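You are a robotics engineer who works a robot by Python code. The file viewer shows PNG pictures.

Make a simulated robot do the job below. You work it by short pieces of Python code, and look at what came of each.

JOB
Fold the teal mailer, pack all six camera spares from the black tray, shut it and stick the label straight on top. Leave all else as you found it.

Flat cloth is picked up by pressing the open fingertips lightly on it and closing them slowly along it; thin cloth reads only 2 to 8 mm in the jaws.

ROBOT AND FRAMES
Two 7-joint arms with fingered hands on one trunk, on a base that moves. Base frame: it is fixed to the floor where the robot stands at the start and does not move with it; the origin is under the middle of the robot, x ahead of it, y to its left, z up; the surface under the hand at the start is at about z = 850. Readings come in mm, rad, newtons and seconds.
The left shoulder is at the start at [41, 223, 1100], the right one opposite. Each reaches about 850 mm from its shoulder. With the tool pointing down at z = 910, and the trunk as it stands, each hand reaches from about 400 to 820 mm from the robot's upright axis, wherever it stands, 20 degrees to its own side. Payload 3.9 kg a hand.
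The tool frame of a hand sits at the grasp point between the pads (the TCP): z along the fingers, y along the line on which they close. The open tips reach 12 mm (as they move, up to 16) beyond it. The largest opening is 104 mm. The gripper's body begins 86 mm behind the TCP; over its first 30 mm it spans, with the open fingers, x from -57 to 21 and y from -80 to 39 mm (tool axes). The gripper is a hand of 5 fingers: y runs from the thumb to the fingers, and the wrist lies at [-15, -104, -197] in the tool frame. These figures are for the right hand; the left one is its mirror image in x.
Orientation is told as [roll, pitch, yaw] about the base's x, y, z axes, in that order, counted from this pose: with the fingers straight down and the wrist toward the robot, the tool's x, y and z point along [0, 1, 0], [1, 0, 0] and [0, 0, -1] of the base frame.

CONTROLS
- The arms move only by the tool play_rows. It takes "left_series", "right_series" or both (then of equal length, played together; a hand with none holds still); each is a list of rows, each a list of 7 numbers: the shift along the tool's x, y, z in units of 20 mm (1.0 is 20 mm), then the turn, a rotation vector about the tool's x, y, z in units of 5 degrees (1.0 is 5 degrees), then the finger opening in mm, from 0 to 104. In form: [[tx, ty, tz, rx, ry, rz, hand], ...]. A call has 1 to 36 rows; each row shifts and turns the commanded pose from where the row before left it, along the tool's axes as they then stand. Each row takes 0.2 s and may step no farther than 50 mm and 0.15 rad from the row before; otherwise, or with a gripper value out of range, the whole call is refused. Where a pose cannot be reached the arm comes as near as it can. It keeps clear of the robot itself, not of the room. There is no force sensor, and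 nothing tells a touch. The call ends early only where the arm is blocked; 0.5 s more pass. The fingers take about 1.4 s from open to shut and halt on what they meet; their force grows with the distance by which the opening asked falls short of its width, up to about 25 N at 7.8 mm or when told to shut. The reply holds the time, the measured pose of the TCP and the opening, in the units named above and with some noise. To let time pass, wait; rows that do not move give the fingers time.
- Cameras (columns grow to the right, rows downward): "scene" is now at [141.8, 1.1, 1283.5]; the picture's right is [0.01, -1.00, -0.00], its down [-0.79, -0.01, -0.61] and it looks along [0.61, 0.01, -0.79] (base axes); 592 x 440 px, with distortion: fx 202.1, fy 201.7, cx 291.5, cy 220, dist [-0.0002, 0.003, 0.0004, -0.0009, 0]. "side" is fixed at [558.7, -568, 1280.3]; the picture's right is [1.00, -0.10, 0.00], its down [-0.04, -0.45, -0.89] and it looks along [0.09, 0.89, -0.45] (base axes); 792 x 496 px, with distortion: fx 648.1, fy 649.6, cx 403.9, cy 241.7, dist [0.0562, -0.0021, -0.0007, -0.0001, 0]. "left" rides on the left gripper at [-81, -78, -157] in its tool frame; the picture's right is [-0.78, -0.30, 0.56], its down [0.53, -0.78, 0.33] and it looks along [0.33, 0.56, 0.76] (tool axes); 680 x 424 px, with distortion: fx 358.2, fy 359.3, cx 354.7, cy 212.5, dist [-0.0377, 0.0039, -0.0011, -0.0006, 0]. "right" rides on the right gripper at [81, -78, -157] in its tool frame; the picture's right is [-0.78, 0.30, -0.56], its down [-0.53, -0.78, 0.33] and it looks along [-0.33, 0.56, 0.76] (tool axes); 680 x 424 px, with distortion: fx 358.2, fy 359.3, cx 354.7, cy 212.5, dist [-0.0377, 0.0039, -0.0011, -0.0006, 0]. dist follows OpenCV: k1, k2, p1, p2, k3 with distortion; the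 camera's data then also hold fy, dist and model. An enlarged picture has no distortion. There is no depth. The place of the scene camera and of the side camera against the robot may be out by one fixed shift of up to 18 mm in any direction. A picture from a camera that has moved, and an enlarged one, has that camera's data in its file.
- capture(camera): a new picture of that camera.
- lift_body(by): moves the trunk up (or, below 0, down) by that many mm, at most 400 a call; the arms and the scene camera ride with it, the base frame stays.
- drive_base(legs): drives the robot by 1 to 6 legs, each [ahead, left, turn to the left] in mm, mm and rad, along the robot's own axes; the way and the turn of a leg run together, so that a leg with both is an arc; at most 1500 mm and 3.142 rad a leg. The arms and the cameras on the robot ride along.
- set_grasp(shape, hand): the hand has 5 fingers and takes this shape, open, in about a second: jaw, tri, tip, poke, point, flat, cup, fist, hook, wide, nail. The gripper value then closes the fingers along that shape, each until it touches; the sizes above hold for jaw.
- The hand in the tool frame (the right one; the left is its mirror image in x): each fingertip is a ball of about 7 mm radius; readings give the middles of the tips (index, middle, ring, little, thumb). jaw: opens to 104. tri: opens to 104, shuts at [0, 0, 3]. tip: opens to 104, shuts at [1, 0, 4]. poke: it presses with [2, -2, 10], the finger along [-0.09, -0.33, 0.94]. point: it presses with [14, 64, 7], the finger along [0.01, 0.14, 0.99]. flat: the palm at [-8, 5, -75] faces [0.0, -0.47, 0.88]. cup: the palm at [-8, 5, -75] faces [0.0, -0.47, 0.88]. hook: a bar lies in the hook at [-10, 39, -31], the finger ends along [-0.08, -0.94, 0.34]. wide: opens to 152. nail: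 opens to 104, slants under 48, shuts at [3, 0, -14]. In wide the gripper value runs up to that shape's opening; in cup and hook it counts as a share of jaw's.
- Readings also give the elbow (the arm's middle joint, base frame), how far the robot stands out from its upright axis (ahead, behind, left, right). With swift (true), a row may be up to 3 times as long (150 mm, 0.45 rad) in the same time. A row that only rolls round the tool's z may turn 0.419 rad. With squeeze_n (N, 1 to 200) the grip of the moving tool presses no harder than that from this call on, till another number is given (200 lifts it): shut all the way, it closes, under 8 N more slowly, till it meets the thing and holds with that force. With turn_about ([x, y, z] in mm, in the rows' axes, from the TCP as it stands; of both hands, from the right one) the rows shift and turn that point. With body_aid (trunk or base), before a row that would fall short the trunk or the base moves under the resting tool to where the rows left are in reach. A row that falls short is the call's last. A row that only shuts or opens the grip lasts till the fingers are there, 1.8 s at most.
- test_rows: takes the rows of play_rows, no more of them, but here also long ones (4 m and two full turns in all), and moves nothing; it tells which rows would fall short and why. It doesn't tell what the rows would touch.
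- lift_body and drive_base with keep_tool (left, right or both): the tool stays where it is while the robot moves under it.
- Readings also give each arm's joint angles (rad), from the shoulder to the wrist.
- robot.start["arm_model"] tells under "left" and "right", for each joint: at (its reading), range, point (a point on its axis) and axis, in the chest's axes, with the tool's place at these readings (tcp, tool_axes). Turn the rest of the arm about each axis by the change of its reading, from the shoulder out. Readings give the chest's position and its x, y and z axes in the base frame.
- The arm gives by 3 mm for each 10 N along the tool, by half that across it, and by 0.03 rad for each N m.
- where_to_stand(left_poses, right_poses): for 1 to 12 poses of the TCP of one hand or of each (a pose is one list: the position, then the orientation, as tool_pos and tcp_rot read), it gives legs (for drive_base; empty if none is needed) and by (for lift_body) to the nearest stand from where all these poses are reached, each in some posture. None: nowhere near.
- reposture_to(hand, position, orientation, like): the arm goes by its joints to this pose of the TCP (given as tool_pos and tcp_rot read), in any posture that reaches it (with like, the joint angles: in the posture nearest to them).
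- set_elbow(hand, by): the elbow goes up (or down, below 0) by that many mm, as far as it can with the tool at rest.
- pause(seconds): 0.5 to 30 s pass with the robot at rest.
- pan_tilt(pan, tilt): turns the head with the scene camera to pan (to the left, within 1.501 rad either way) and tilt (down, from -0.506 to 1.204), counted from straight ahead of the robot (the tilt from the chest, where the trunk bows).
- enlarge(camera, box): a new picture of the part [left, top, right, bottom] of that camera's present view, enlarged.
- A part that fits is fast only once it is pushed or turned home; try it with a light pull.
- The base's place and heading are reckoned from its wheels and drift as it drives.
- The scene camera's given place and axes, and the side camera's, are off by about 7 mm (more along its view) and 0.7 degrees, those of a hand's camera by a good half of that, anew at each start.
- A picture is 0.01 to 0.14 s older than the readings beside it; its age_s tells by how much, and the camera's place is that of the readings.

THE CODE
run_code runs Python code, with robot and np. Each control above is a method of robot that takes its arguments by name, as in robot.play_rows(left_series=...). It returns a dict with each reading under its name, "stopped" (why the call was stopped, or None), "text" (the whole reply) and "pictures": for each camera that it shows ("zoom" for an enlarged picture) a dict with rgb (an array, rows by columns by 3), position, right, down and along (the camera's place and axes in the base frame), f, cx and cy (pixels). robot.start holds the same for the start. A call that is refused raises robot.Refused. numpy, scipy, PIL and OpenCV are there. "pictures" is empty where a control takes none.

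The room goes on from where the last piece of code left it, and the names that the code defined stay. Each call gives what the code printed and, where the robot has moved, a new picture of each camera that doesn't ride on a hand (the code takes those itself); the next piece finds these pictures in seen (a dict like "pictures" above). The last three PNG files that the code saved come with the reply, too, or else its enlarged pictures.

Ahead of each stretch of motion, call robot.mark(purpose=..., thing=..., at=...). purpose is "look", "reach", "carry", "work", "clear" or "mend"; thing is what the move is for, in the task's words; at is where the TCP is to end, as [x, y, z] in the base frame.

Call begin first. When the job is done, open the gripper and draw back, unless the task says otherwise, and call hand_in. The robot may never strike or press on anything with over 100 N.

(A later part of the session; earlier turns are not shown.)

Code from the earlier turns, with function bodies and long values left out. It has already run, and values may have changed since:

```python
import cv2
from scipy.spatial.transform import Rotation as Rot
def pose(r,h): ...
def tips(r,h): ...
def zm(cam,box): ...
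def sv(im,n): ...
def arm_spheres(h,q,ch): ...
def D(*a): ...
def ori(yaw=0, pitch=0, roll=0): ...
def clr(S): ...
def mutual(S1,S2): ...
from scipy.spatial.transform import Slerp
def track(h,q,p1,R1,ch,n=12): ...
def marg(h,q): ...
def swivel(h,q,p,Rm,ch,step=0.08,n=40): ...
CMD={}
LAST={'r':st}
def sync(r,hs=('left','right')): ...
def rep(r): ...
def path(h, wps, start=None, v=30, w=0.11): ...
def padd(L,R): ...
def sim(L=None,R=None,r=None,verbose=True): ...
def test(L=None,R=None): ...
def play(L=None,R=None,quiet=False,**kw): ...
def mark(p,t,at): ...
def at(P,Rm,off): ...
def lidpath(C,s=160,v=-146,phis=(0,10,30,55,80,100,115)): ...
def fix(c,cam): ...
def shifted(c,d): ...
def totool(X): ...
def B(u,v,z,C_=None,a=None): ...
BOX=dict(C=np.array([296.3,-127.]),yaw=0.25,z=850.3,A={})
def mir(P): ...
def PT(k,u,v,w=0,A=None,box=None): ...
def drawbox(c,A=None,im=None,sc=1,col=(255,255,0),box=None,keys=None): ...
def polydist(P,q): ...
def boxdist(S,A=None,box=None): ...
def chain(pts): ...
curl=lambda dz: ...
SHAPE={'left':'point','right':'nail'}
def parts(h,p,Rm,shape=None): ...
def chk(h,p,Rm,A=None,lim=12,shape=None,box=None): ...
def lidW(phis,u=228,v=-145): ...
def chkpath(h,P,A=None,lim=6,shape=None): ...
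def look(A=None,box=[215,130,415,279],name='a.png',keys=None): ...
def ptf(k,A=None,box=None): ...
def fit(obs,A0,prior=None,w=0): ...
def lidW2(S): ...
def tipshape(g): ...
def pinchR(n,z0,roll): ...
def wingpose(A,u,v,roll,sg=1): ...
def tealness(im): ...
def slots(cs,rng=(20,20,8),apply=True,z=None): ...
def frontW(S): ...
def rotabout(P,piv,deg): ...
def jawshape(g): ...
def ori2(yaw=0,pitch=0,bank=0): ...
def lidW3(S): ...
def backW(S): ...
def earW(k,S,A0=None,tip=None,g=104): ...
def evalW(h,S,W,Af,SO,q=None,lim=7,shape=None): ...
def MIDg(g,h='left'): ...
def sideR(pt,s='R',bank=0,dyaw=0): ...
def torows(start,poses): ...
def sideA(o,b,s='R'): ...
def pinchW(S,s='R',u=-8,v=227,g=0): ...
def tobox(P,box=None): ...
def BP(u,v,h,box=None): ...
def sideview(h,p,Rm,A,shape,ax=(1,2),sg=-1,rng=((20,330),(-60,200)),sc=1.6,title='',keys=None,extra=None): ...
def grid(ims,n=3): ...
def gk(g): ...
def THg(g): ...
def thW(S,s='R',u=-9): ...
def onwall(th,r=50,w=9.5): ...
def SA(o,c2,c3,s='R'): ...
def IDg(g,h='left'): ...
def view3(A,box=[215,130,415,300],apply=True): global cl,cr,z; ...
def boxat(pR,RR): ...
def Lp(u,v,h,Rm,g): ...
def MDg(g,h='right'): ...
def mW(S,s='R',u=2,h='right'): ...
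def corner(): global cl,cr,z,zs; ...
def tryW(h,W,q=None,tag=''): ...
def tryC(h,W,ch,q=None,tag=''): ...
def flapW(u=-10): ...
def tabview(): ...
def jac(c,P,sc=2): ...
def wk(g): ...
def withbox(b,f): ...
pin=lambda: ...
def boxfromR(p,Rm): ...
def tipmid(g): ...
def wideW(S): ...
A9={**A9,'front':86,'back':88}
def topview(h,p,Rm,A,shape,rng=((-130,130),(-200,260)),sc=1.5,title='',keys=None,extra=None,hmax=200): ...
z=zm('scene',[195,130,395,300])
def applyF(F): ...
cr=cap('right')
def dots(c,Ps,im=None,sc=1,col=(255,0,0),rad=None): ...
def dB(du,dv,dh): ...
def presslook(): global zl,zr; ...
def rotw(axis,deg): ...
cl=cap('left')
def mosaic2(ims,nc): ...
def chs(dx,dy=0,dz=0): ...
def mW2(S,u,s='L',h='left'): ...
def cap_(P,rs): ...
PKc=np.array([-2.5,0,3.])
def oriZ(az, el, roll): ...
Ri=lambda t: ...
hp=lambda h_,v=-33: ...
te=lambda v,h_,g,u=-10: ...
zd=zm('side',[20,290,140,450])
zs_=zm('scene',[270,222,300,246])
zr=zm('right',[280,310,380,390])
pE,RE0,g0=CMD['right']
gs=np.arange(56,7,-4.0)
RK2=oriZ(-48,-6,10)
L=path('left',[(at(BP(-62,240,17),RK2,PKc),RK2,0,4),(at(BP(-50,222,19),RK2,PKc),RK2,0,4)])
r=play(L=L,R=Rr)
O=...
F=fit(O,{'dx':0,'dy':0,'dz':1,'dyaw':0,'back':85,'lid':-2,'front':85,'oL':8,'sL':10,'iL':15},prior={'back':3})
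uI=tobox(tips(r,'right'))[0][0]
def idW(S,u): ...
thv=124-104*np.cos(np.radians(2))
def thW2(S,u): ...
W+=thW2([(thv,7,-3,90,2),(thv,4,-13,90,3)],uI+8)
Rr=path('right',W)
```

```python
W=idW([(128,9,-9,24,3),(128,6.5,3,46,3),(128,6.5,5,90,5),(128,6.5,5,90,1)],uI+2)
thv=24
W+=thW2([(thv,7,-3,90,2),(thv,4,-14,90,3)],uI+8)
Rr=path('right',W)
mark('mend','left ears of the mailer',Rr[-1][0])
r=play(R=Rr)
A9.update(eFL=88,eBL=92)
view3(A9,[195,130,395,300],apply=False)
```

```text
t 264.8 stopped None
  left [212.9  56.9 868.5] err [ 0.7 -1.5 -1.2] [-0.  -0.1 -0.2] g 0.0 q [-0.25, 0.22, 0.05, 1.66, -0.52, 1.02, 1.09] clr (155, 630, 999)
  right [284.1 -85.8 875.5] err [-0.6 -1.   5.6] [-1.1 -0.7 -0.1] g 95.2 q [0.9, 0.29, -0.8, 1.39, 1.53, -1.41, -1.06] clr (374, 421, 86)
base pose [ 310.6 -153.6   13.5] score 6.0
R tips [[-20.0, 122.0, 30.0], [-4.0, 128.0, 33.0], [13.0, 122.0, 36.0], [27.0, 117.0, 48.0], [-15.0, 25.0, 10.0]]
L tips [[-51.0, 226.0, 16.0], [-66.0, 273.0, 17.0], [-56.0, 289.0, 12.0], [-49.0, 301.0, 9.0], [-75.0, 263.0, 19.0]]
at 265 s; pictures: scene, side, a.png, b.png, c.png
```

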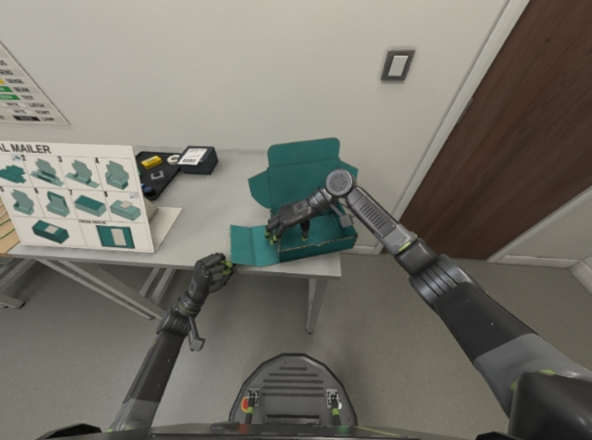

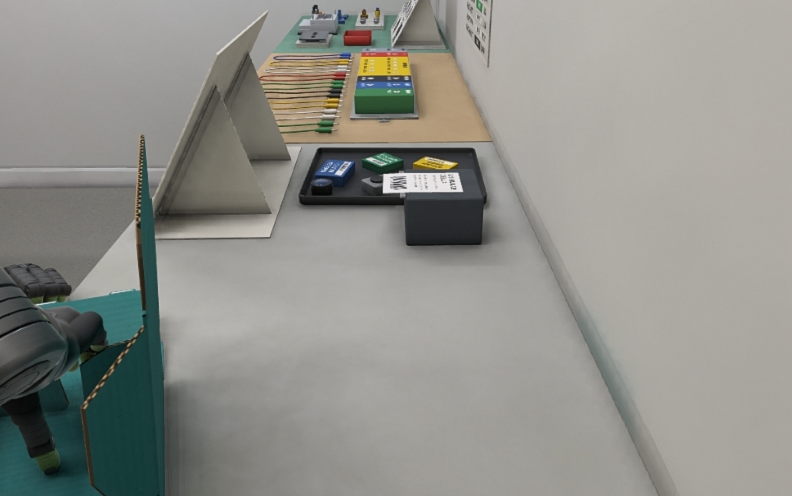

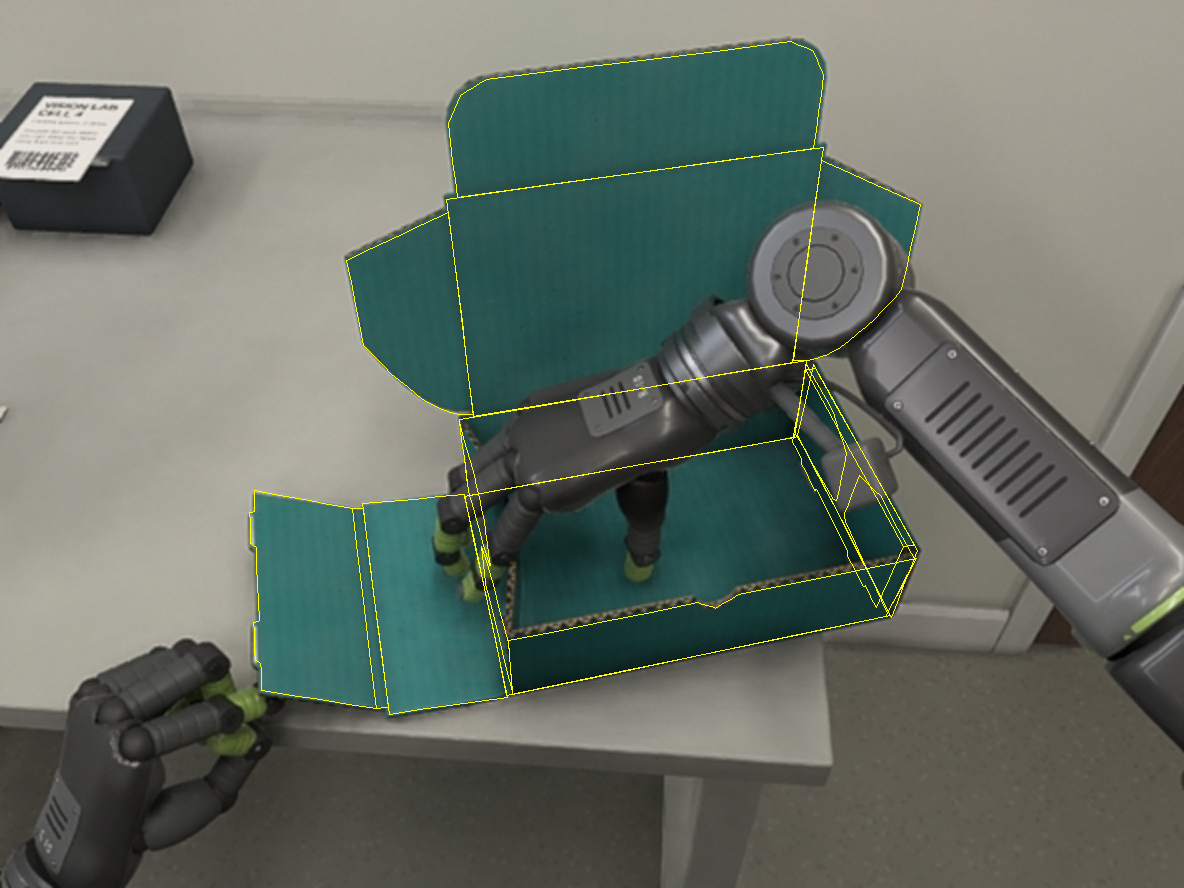

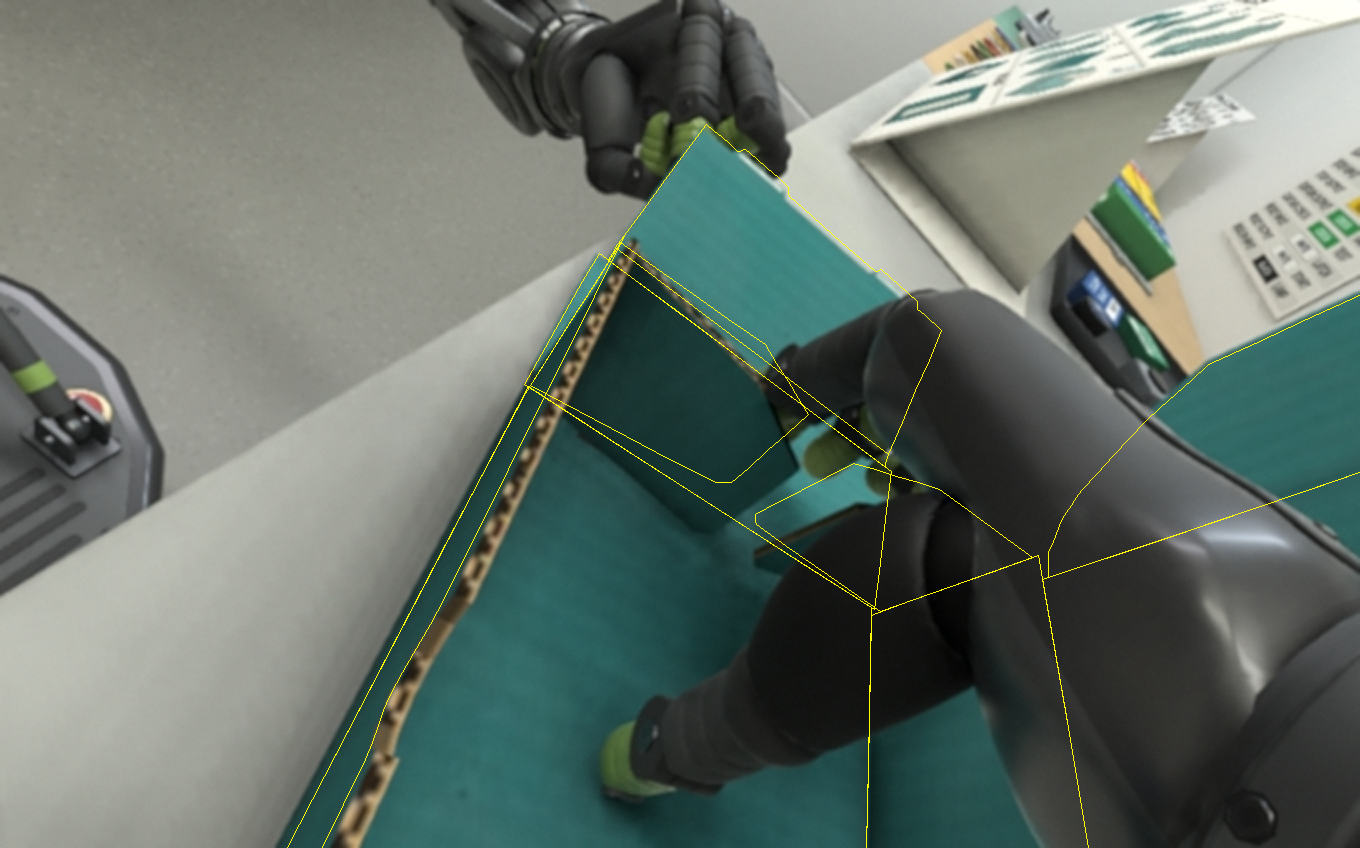

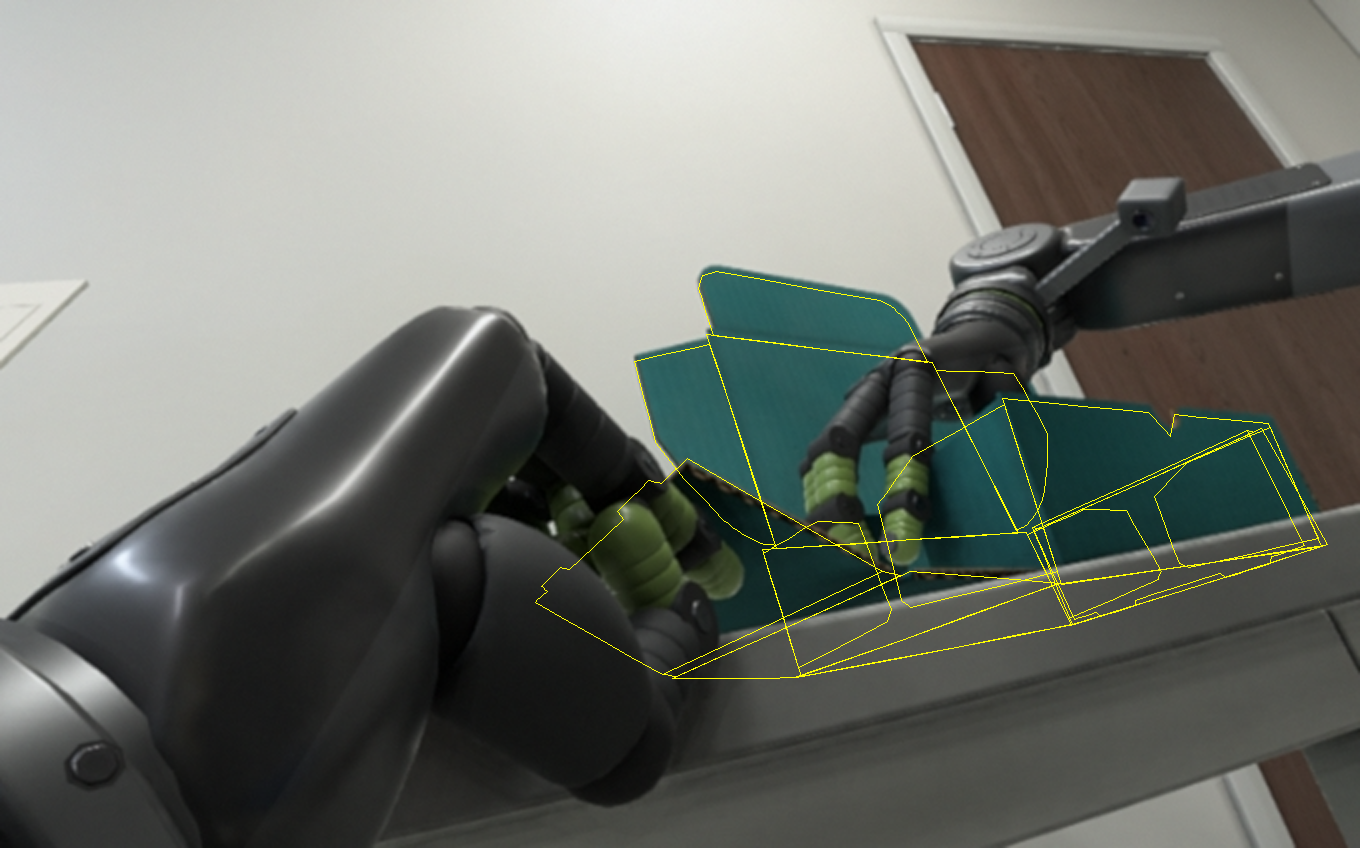

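```python
kW=lambda S,Rm=RK2:[(at(BP(u,v,h_),Rm,PKc),Rm,0,n) for u,v,h_,n in S]
L=path('left',kW([(-48,214,24,2),(-47,198,56,3),(-47,168,83,4)]))
Rr=[list(CMD['right'])]*4+path('right',thW2([(thv,4,-19,90,5)],uI+8))
sim(L,Rr)
mark('work','left side flap of the mailer',L[-1][0])
r=play(L=L,R=Rr)
A9.update(SA(44,25,25,'L'),eFL=103,eBL=105)
view3(A9,[195,130,395,300],apply=False)
```

```text
sim rows 9 card,wall,table,jointmargin,err {'left': [152.0, 607.0, 20.0, 0.6, 0.0], 'right': [375.0, 414.0, 80.0, 0.6, 0.1]} mutual 156
t 267.3 stopped None
  left [230.3   0.7 932.6] err [-0.4 -1.4 -1.1] [-0.  -0.3 -0. ] g 0.0 q [-0.21, 0.23, -0.1, 1.87, -0.55, 0.73, 1.11] clr (167, 608, 64)
  right [283.2 -85.  879.8] err [-1.9  1.3  5.5] [-1.  -0.6  0.1] g 93.2 q [0.87, 0.3, -0.75, 1.37, 1.6, -1.41, -1.12] clr (379, 418, 90)
base pose [ 316.5 -154.    13.4] score 11.3
R tips [[-23.0, 124.0, 41.0], [-6.0, 126.0, 42.0], [12.0, 124.0, 46.0], [25.0, 117.0, 58.0], [-16.0, 26.0, 10.0]]
L tips [[-46.0, 166.0, 86.0], [-63.0, 215.0, 81.0], [-52.0, 231.0, 76.0], [-45.0, 242.0, 73.0], [-72.0, 204.0, 84.0]]
at 267 s; pictures: scene, side, a.png, b.png, c.png
```

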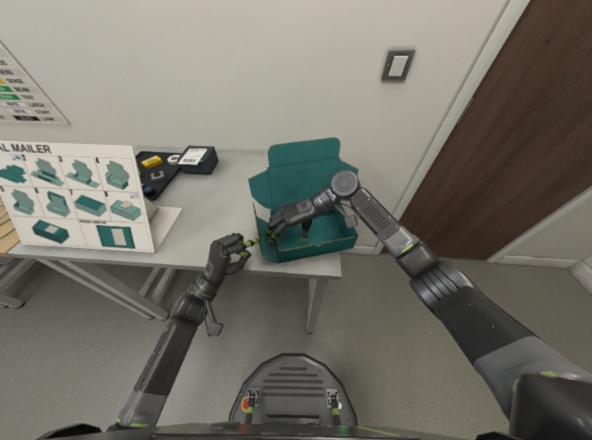

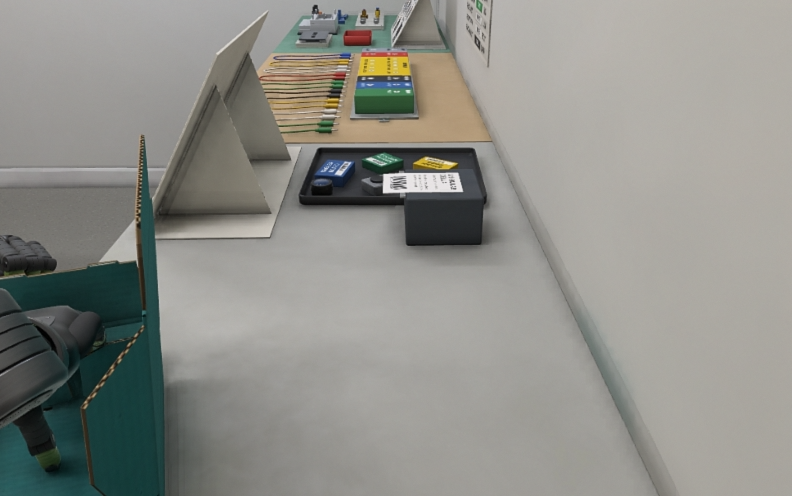

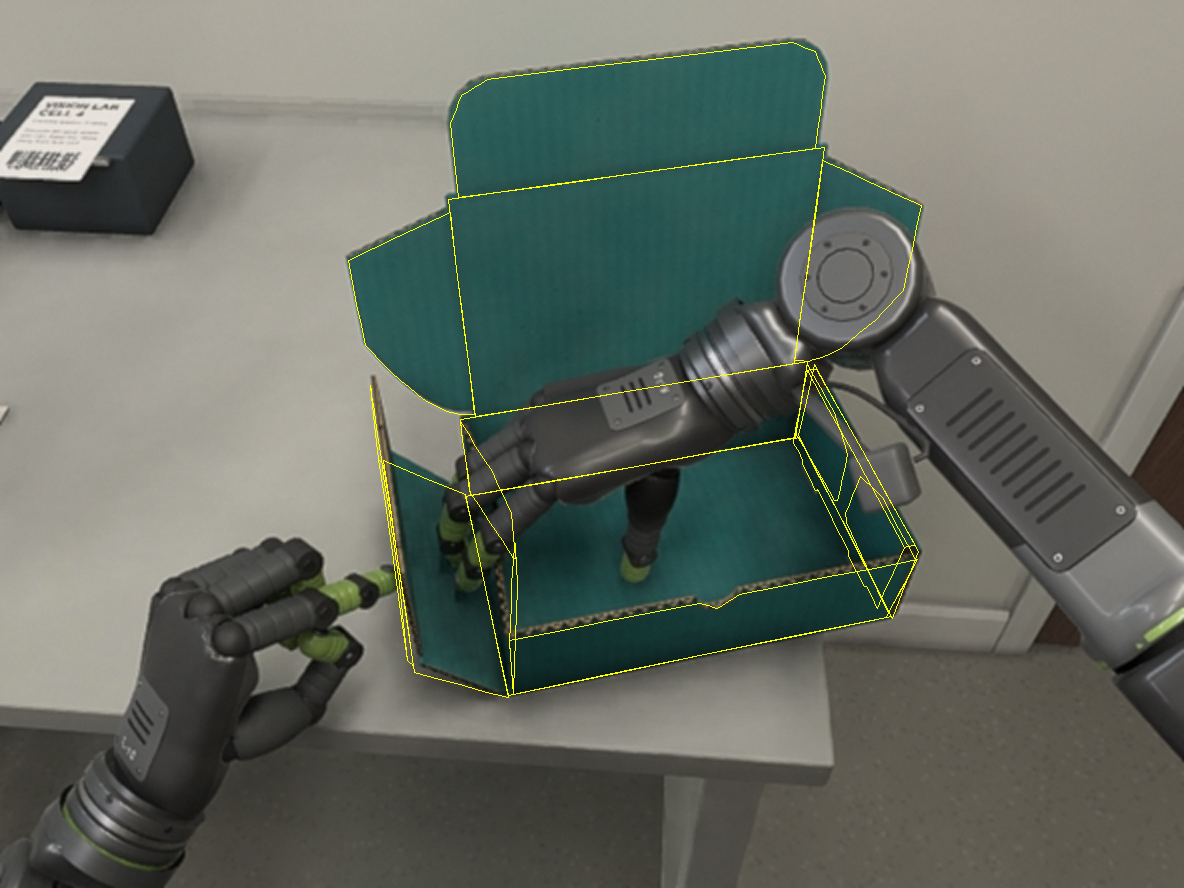

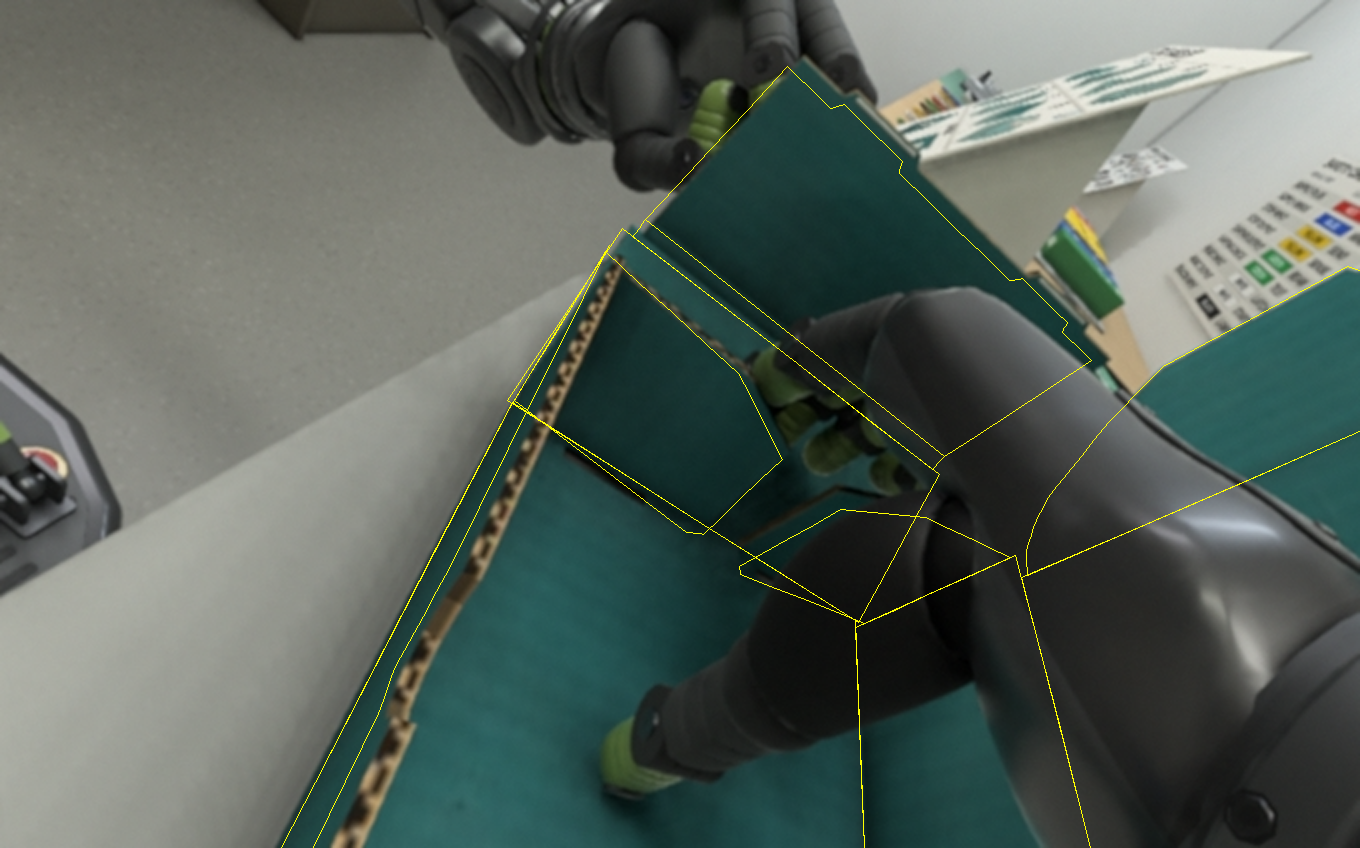

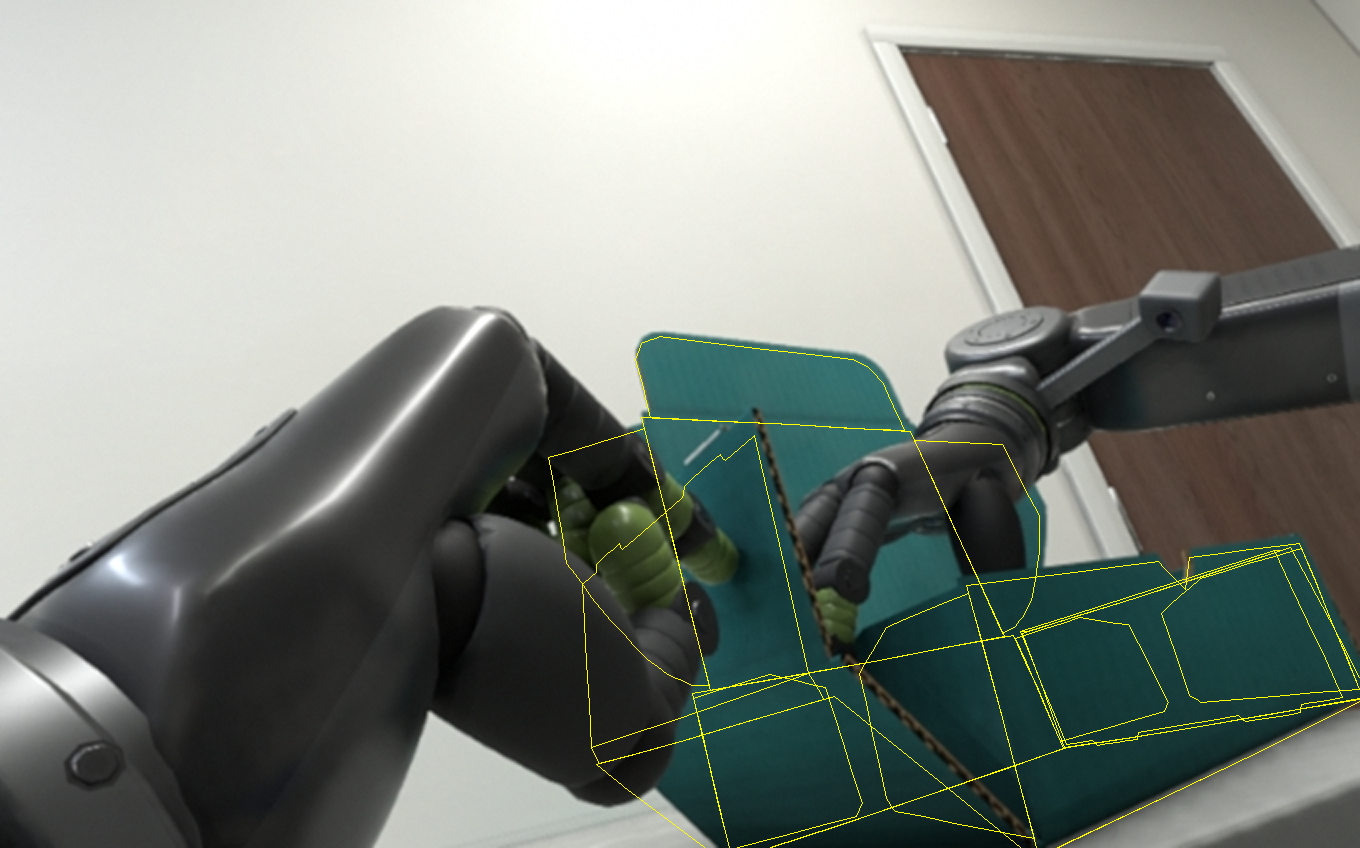

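```python
L=path('left',kW([(-47,150,93,3),(-47,119,102,5),(-47,118,102,5)]))
Rr=path('right',thW2([(thv,4.5,-28,90,3),(thv,5,-36,90,3)],uI+8))
sim(L,Rr)
p,Rm,g=Rr[-1]; print(chk('right',p,Rm,{**A9,**SA(82,14,14,'L'),'eFL':85,'eBL':85},8,'j90'))
p,Rm,g=L[-1]; print(chk('left',p,Rm,{**A9,**SA(82,14,14,'L'),'eFL':85,'eBL':85},8))
mark('work','left side flap of the mailer',L[-1][0])
r=play(L=L,R=Rr)
A9.update(SA(82,15,15,'L'),eFL=86,eBL=86)
view3(A9,[195,130,395,300],apply=False)
```

```text
sim rows 13 card,wall,table,jointmargin,err {'left': [169.0, 592.0, 67.0, 0.58, 0.1], 'right': [387.0, 407.0, 66.0, 0.57, 0.0]} mutual 139
['index[18/18]-eFL 2', 'index[18/18]-oL 5', 'index[18/18]-sL 5', 'index[18/18]-iL 5', 'mid[21/21]-eFL 7', 'mid[21/21]-oL 4', 'mid[21/21]-sL 4', 'mid[16/21]-iL 4', 'ring[18/18]-eBL 7', 'ring[18/18]-oL 7', 'ring[18/18]-sL 5', 'ring[18/18]-iL 5', 'thumb[20/20]-base -4', 'thumb-table -1']
['index[23/23]-iL -1']
t 270.5 stopped None
  left [241.2 -45.6 951.1] err [-1.4  0.8 -1.6] [-0.1 -0.3 -0.2] g 0.0 q [-0.15, 0.21, -0.22, 1.91, -0.56, 0.59, 1.05] clr (197, 594, 69)
  right [285.8 -92.9 895.4] err [-1.2  1.   6.6] [-0.1 -0.5 -0.2] g 91.3 q [0.77, 0.29, -0.6, 1.27, 1.83, -1.43, -1.31] clr (412, 410, 76)
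base pose [ 317.8 -154.    13.9] score 8.8
R tips [[-22.0, 111.0, 71.0], [-5.0, 109.0, 70.0], [13.0, 108.0, 75.0], [27.0, 98.0, 88.0], [-15.0, 27.0, 12.0]]
L tips [[-46.0, 118.0, 104.0], [-63.0, 167.0, 100.0], [-52.0, 183.0, 94.0], [-46.0, 195.0, 91.0], [-72.0, 156.0, 102.0]]
at 270 s; pictures: scene, side, a.png, b.png, c.png
```

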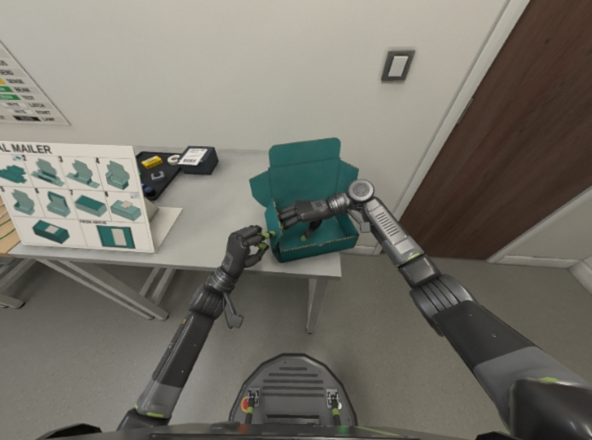

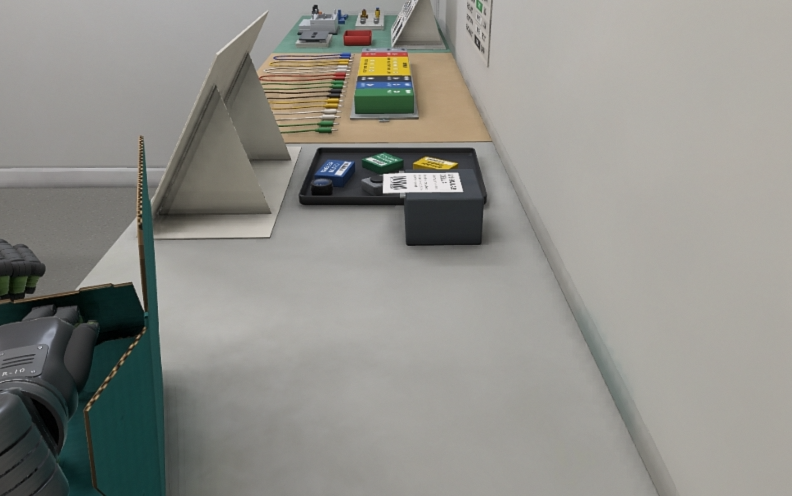

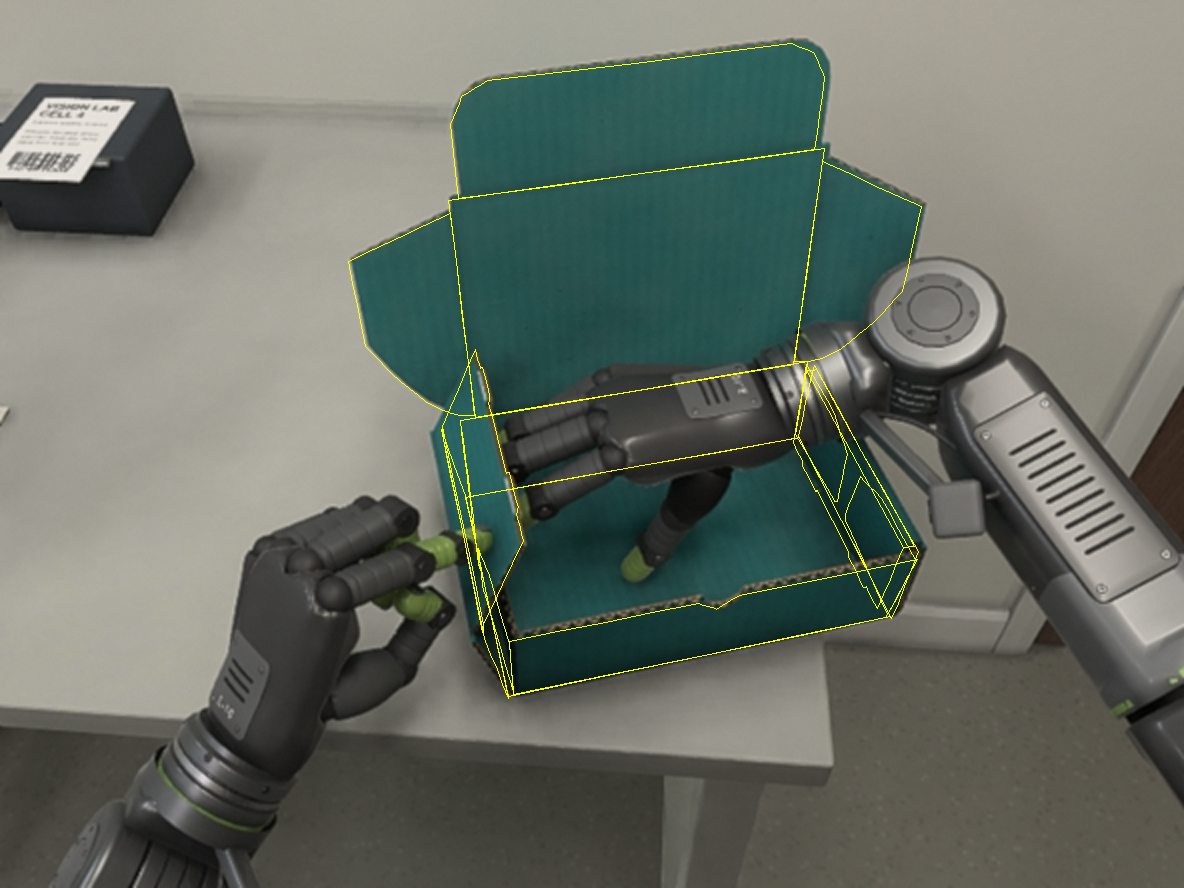

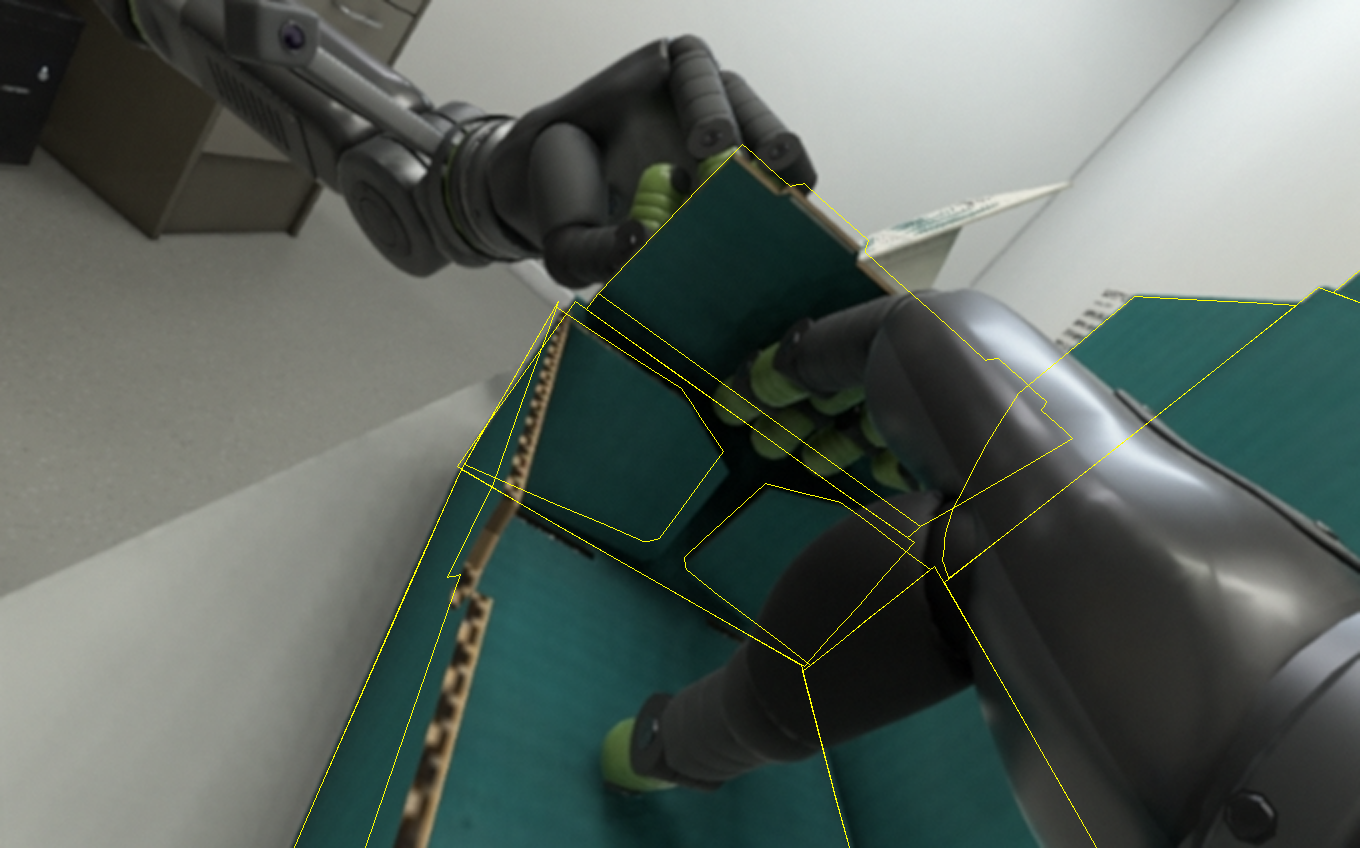

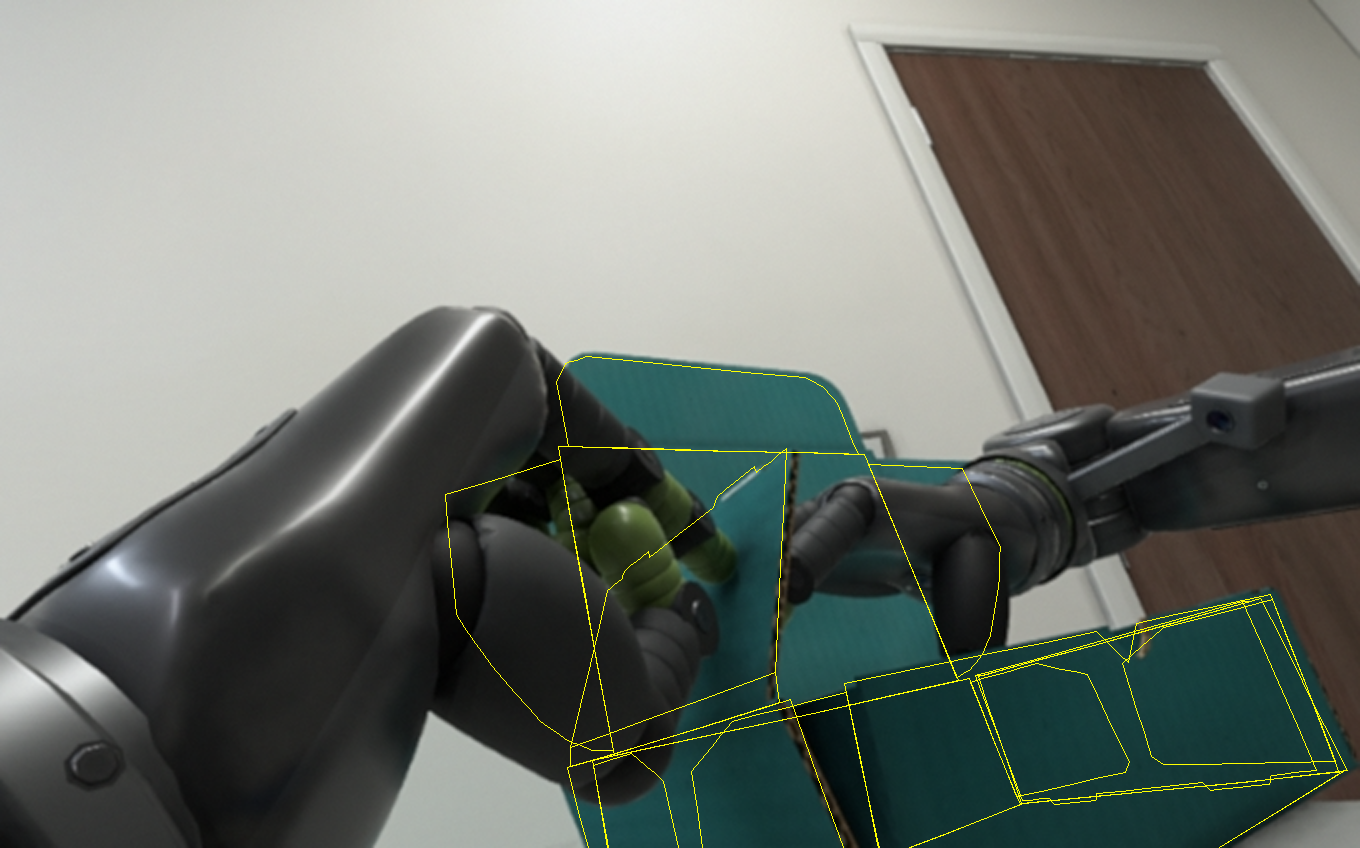

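```python
BOX.update(C=np.array([317.4,-154.3]),yaw=13.8)
Rj=sideR(-62,'L',0,6)
slj=Slerp([0,1],Rot.from_matrix([RK2,Rj]))
L=path('left',kW([(-47,158,93,3),(-47,196,78,3)])+[(at(BP(-25,238,92),slj(0.8).as_matrix(),PKc),slj(0.8).as_matrix(),0,4)])
RH=sideR(8,'R'); gH=50
hp=lambda h_,v=-8:at(BP(-12,v,h_),RH,MDg(gH,'right'))
pR0,RR0,g0=CMD['right']
Rr=[[pR0,RR0,g0]]*6+path('right',[(pR0+dB(0,-4,16),sideR(-31,'R'),90,2),(at(BP(-12,35,48),sideR(-10,'R'),MDg(66,'right')),sideR(-10,'R'),62,4),(hp(20),RH,gH,3),(hp(1.5),RH,gH,4)])
sim(L,Rr)
Af={**A9,**SA(40,14,14,'L'),'eFL':80,'eBL':80}
for i,(p,Rm,g) in enumerate(Rr[6:]): print(i,round(g),tobox(p+Rm@THg(g)).round(0),tobox(p+Rm@IDg(g,'right')).round(0),[s for s in chk('right',p,Rm,Af,8,gk(g)) if 'table' not in s])
print(chk('left',*L[-1][:2],Af,25,'j104'))
test(L,Rr)
```

```text
sim rows 19 card,wall,table,jointmargin,err {'left': [66.0, 575.0, 47.0, 0.61, 0.0], 'right': [408.0, 404.0, 66.0, 0.41, 0.0]} mutual 147
0 90 [[-15.  23.  16.]] [[-21. 109.  74.]] ['thumb[20/20]-base 6']
1 90 [[-15.  18.  25.]] [[-21. 108.  78.]] []
2 87 [[-16.   8.  28.]] [[-22.  98.  73.]] []
3 79 [[-19.  -9.  31.]] [[-25.  77.  65.]] []
4 69 [[-22. -28.  34.]] [[-28.  53.  56.]] []
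5 62 [[-23. -43.  36.]] [[-29.  33.  48.]] []
6 57 [[-24. -56.  36.]] [[-30.  16.  39.]] []
7 52 [[-23. -67.  34.]] [[-29.  -1.  28.]] []
8 50 [[-23. -72.  30.]] [[-29.  -8.  21.]] []
9 50 [[-23. -72.  25.]] [[-29.  -8.  15.]] ['index[18/18]-base 7', 'mid[20/20]-base 6']
10 50 [[-23. -72.  19.]] [[-29.  -8.   9.]] ['index[18/18]-base 1', 'mid[20/20]-base 1', 'ring[18/18]-base 4']
11 50 [[-23. -72.  14.]] [[-29.  -8.   5.]] ['index[18/18]-base -4', 'mid[20/20]-base -4', 'ring[18/18]-base -0', 'thumb[20/20]-base 5']
12 50 [[-23. -72.  12.]] [[-29.  -8.   2.]] ['index[18/18]-base -6', 'mid[20/20]-base -7', 'ring[18/18]-base -3', 'thumb[20/20]-base 2']
[]
every row is in reach
left fingertips at the last pose, as now bent (base frame): [[237.0, 68.0, 944.0], [226.0, 118.0, 957.0], [238.0, 133.0, 957.0], [246.0, 144.0, 957.0], [215.0, 107.0, 956.0]]
right fingertips at the last pose, as now bent (base frame): [[285.0, -150.0, 848.0], [302.0, -147.0, 848.0], [318.0, -141.0, 852.0], [332.0, -136.0, 868.0], [316.0, -247.0, 862.0]]
at 270 s; pictures: scene, side
```

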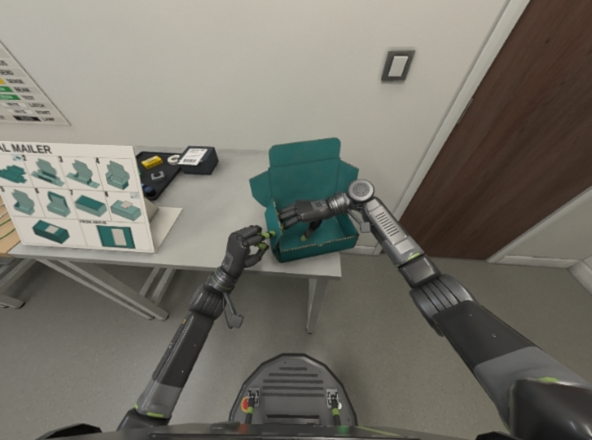

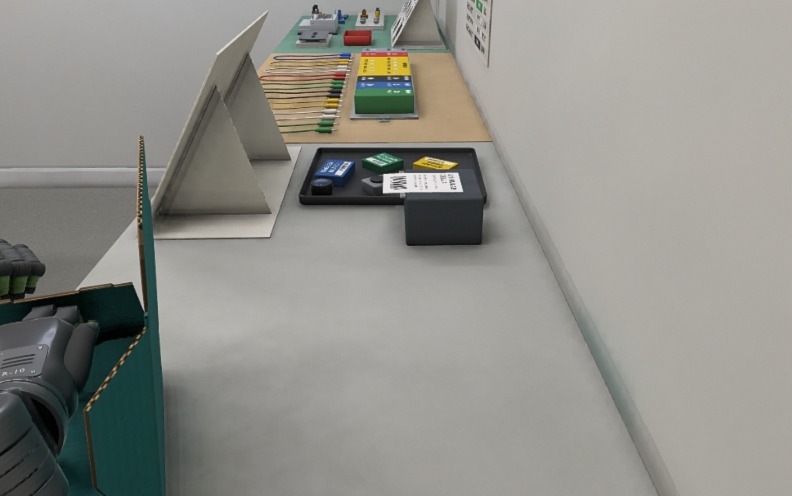

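```python
mark('reach','left side flap of the mailer',L[-1][0])
r=play(L=L,R=Rr)
r=robot.set_grasp(shape='jaw',hand='left'); LAST['r']=r; SHAPE['left']='j104'; CMD['left'][2]=104.0
print(r['left_grip_width'],r['left_fingertips'])
A9.update(SA(40,14,14,'L'),eFL=80,eBL=80)
view3(A9,[195,130,395,300],apply=False)
```

```text
t 274.8 stopped None
  left [236.7  74.6 942.3] err [-0.8  0.2 -1.6] [-0.1 -0.1  0.3] g 0.0 q [0.0, 0.77, -0.17, 1.79, -0.51, 0.88, 1.4] clr (67, 576, 45)
  right [ 302.5 -196.   869.1] err [-1.7  1.8  8.4] [ 0.6  0.  -0.3] g 48.3 q [1.0, 0.45, -0.89, 1.45, 1.42, -1.57, -1.02] clr (458, 412, 76)
94.9 [[-5.9, 55.0, 4.1], [11.0, 50.1, 3.0], [27.4, 51.3, 1.0], [42.9, 49.4, -14.9], [0.3, -57.1, 3.0]]
base pose [ 318.8 -162.9   14.2] score 14.9
R tips [[-30.0, -8.0, 10.0], [-14.0, -6.0, 10.0], [4.0, -4.0, 14.0], [17.0, -2.0, 25.0], [-25.0, -70.0, 19.0]]
L tips [[-24.0, 215.0, 141.0], [-8.0, 221.0, 136.0], [8.0, 226.0, 138.0], [20.0, 244.0, 142.0], [-29.0, 260.0, 38.0]]
at 276 s; pictures: scene, side, a.png, b.png, c.png
```

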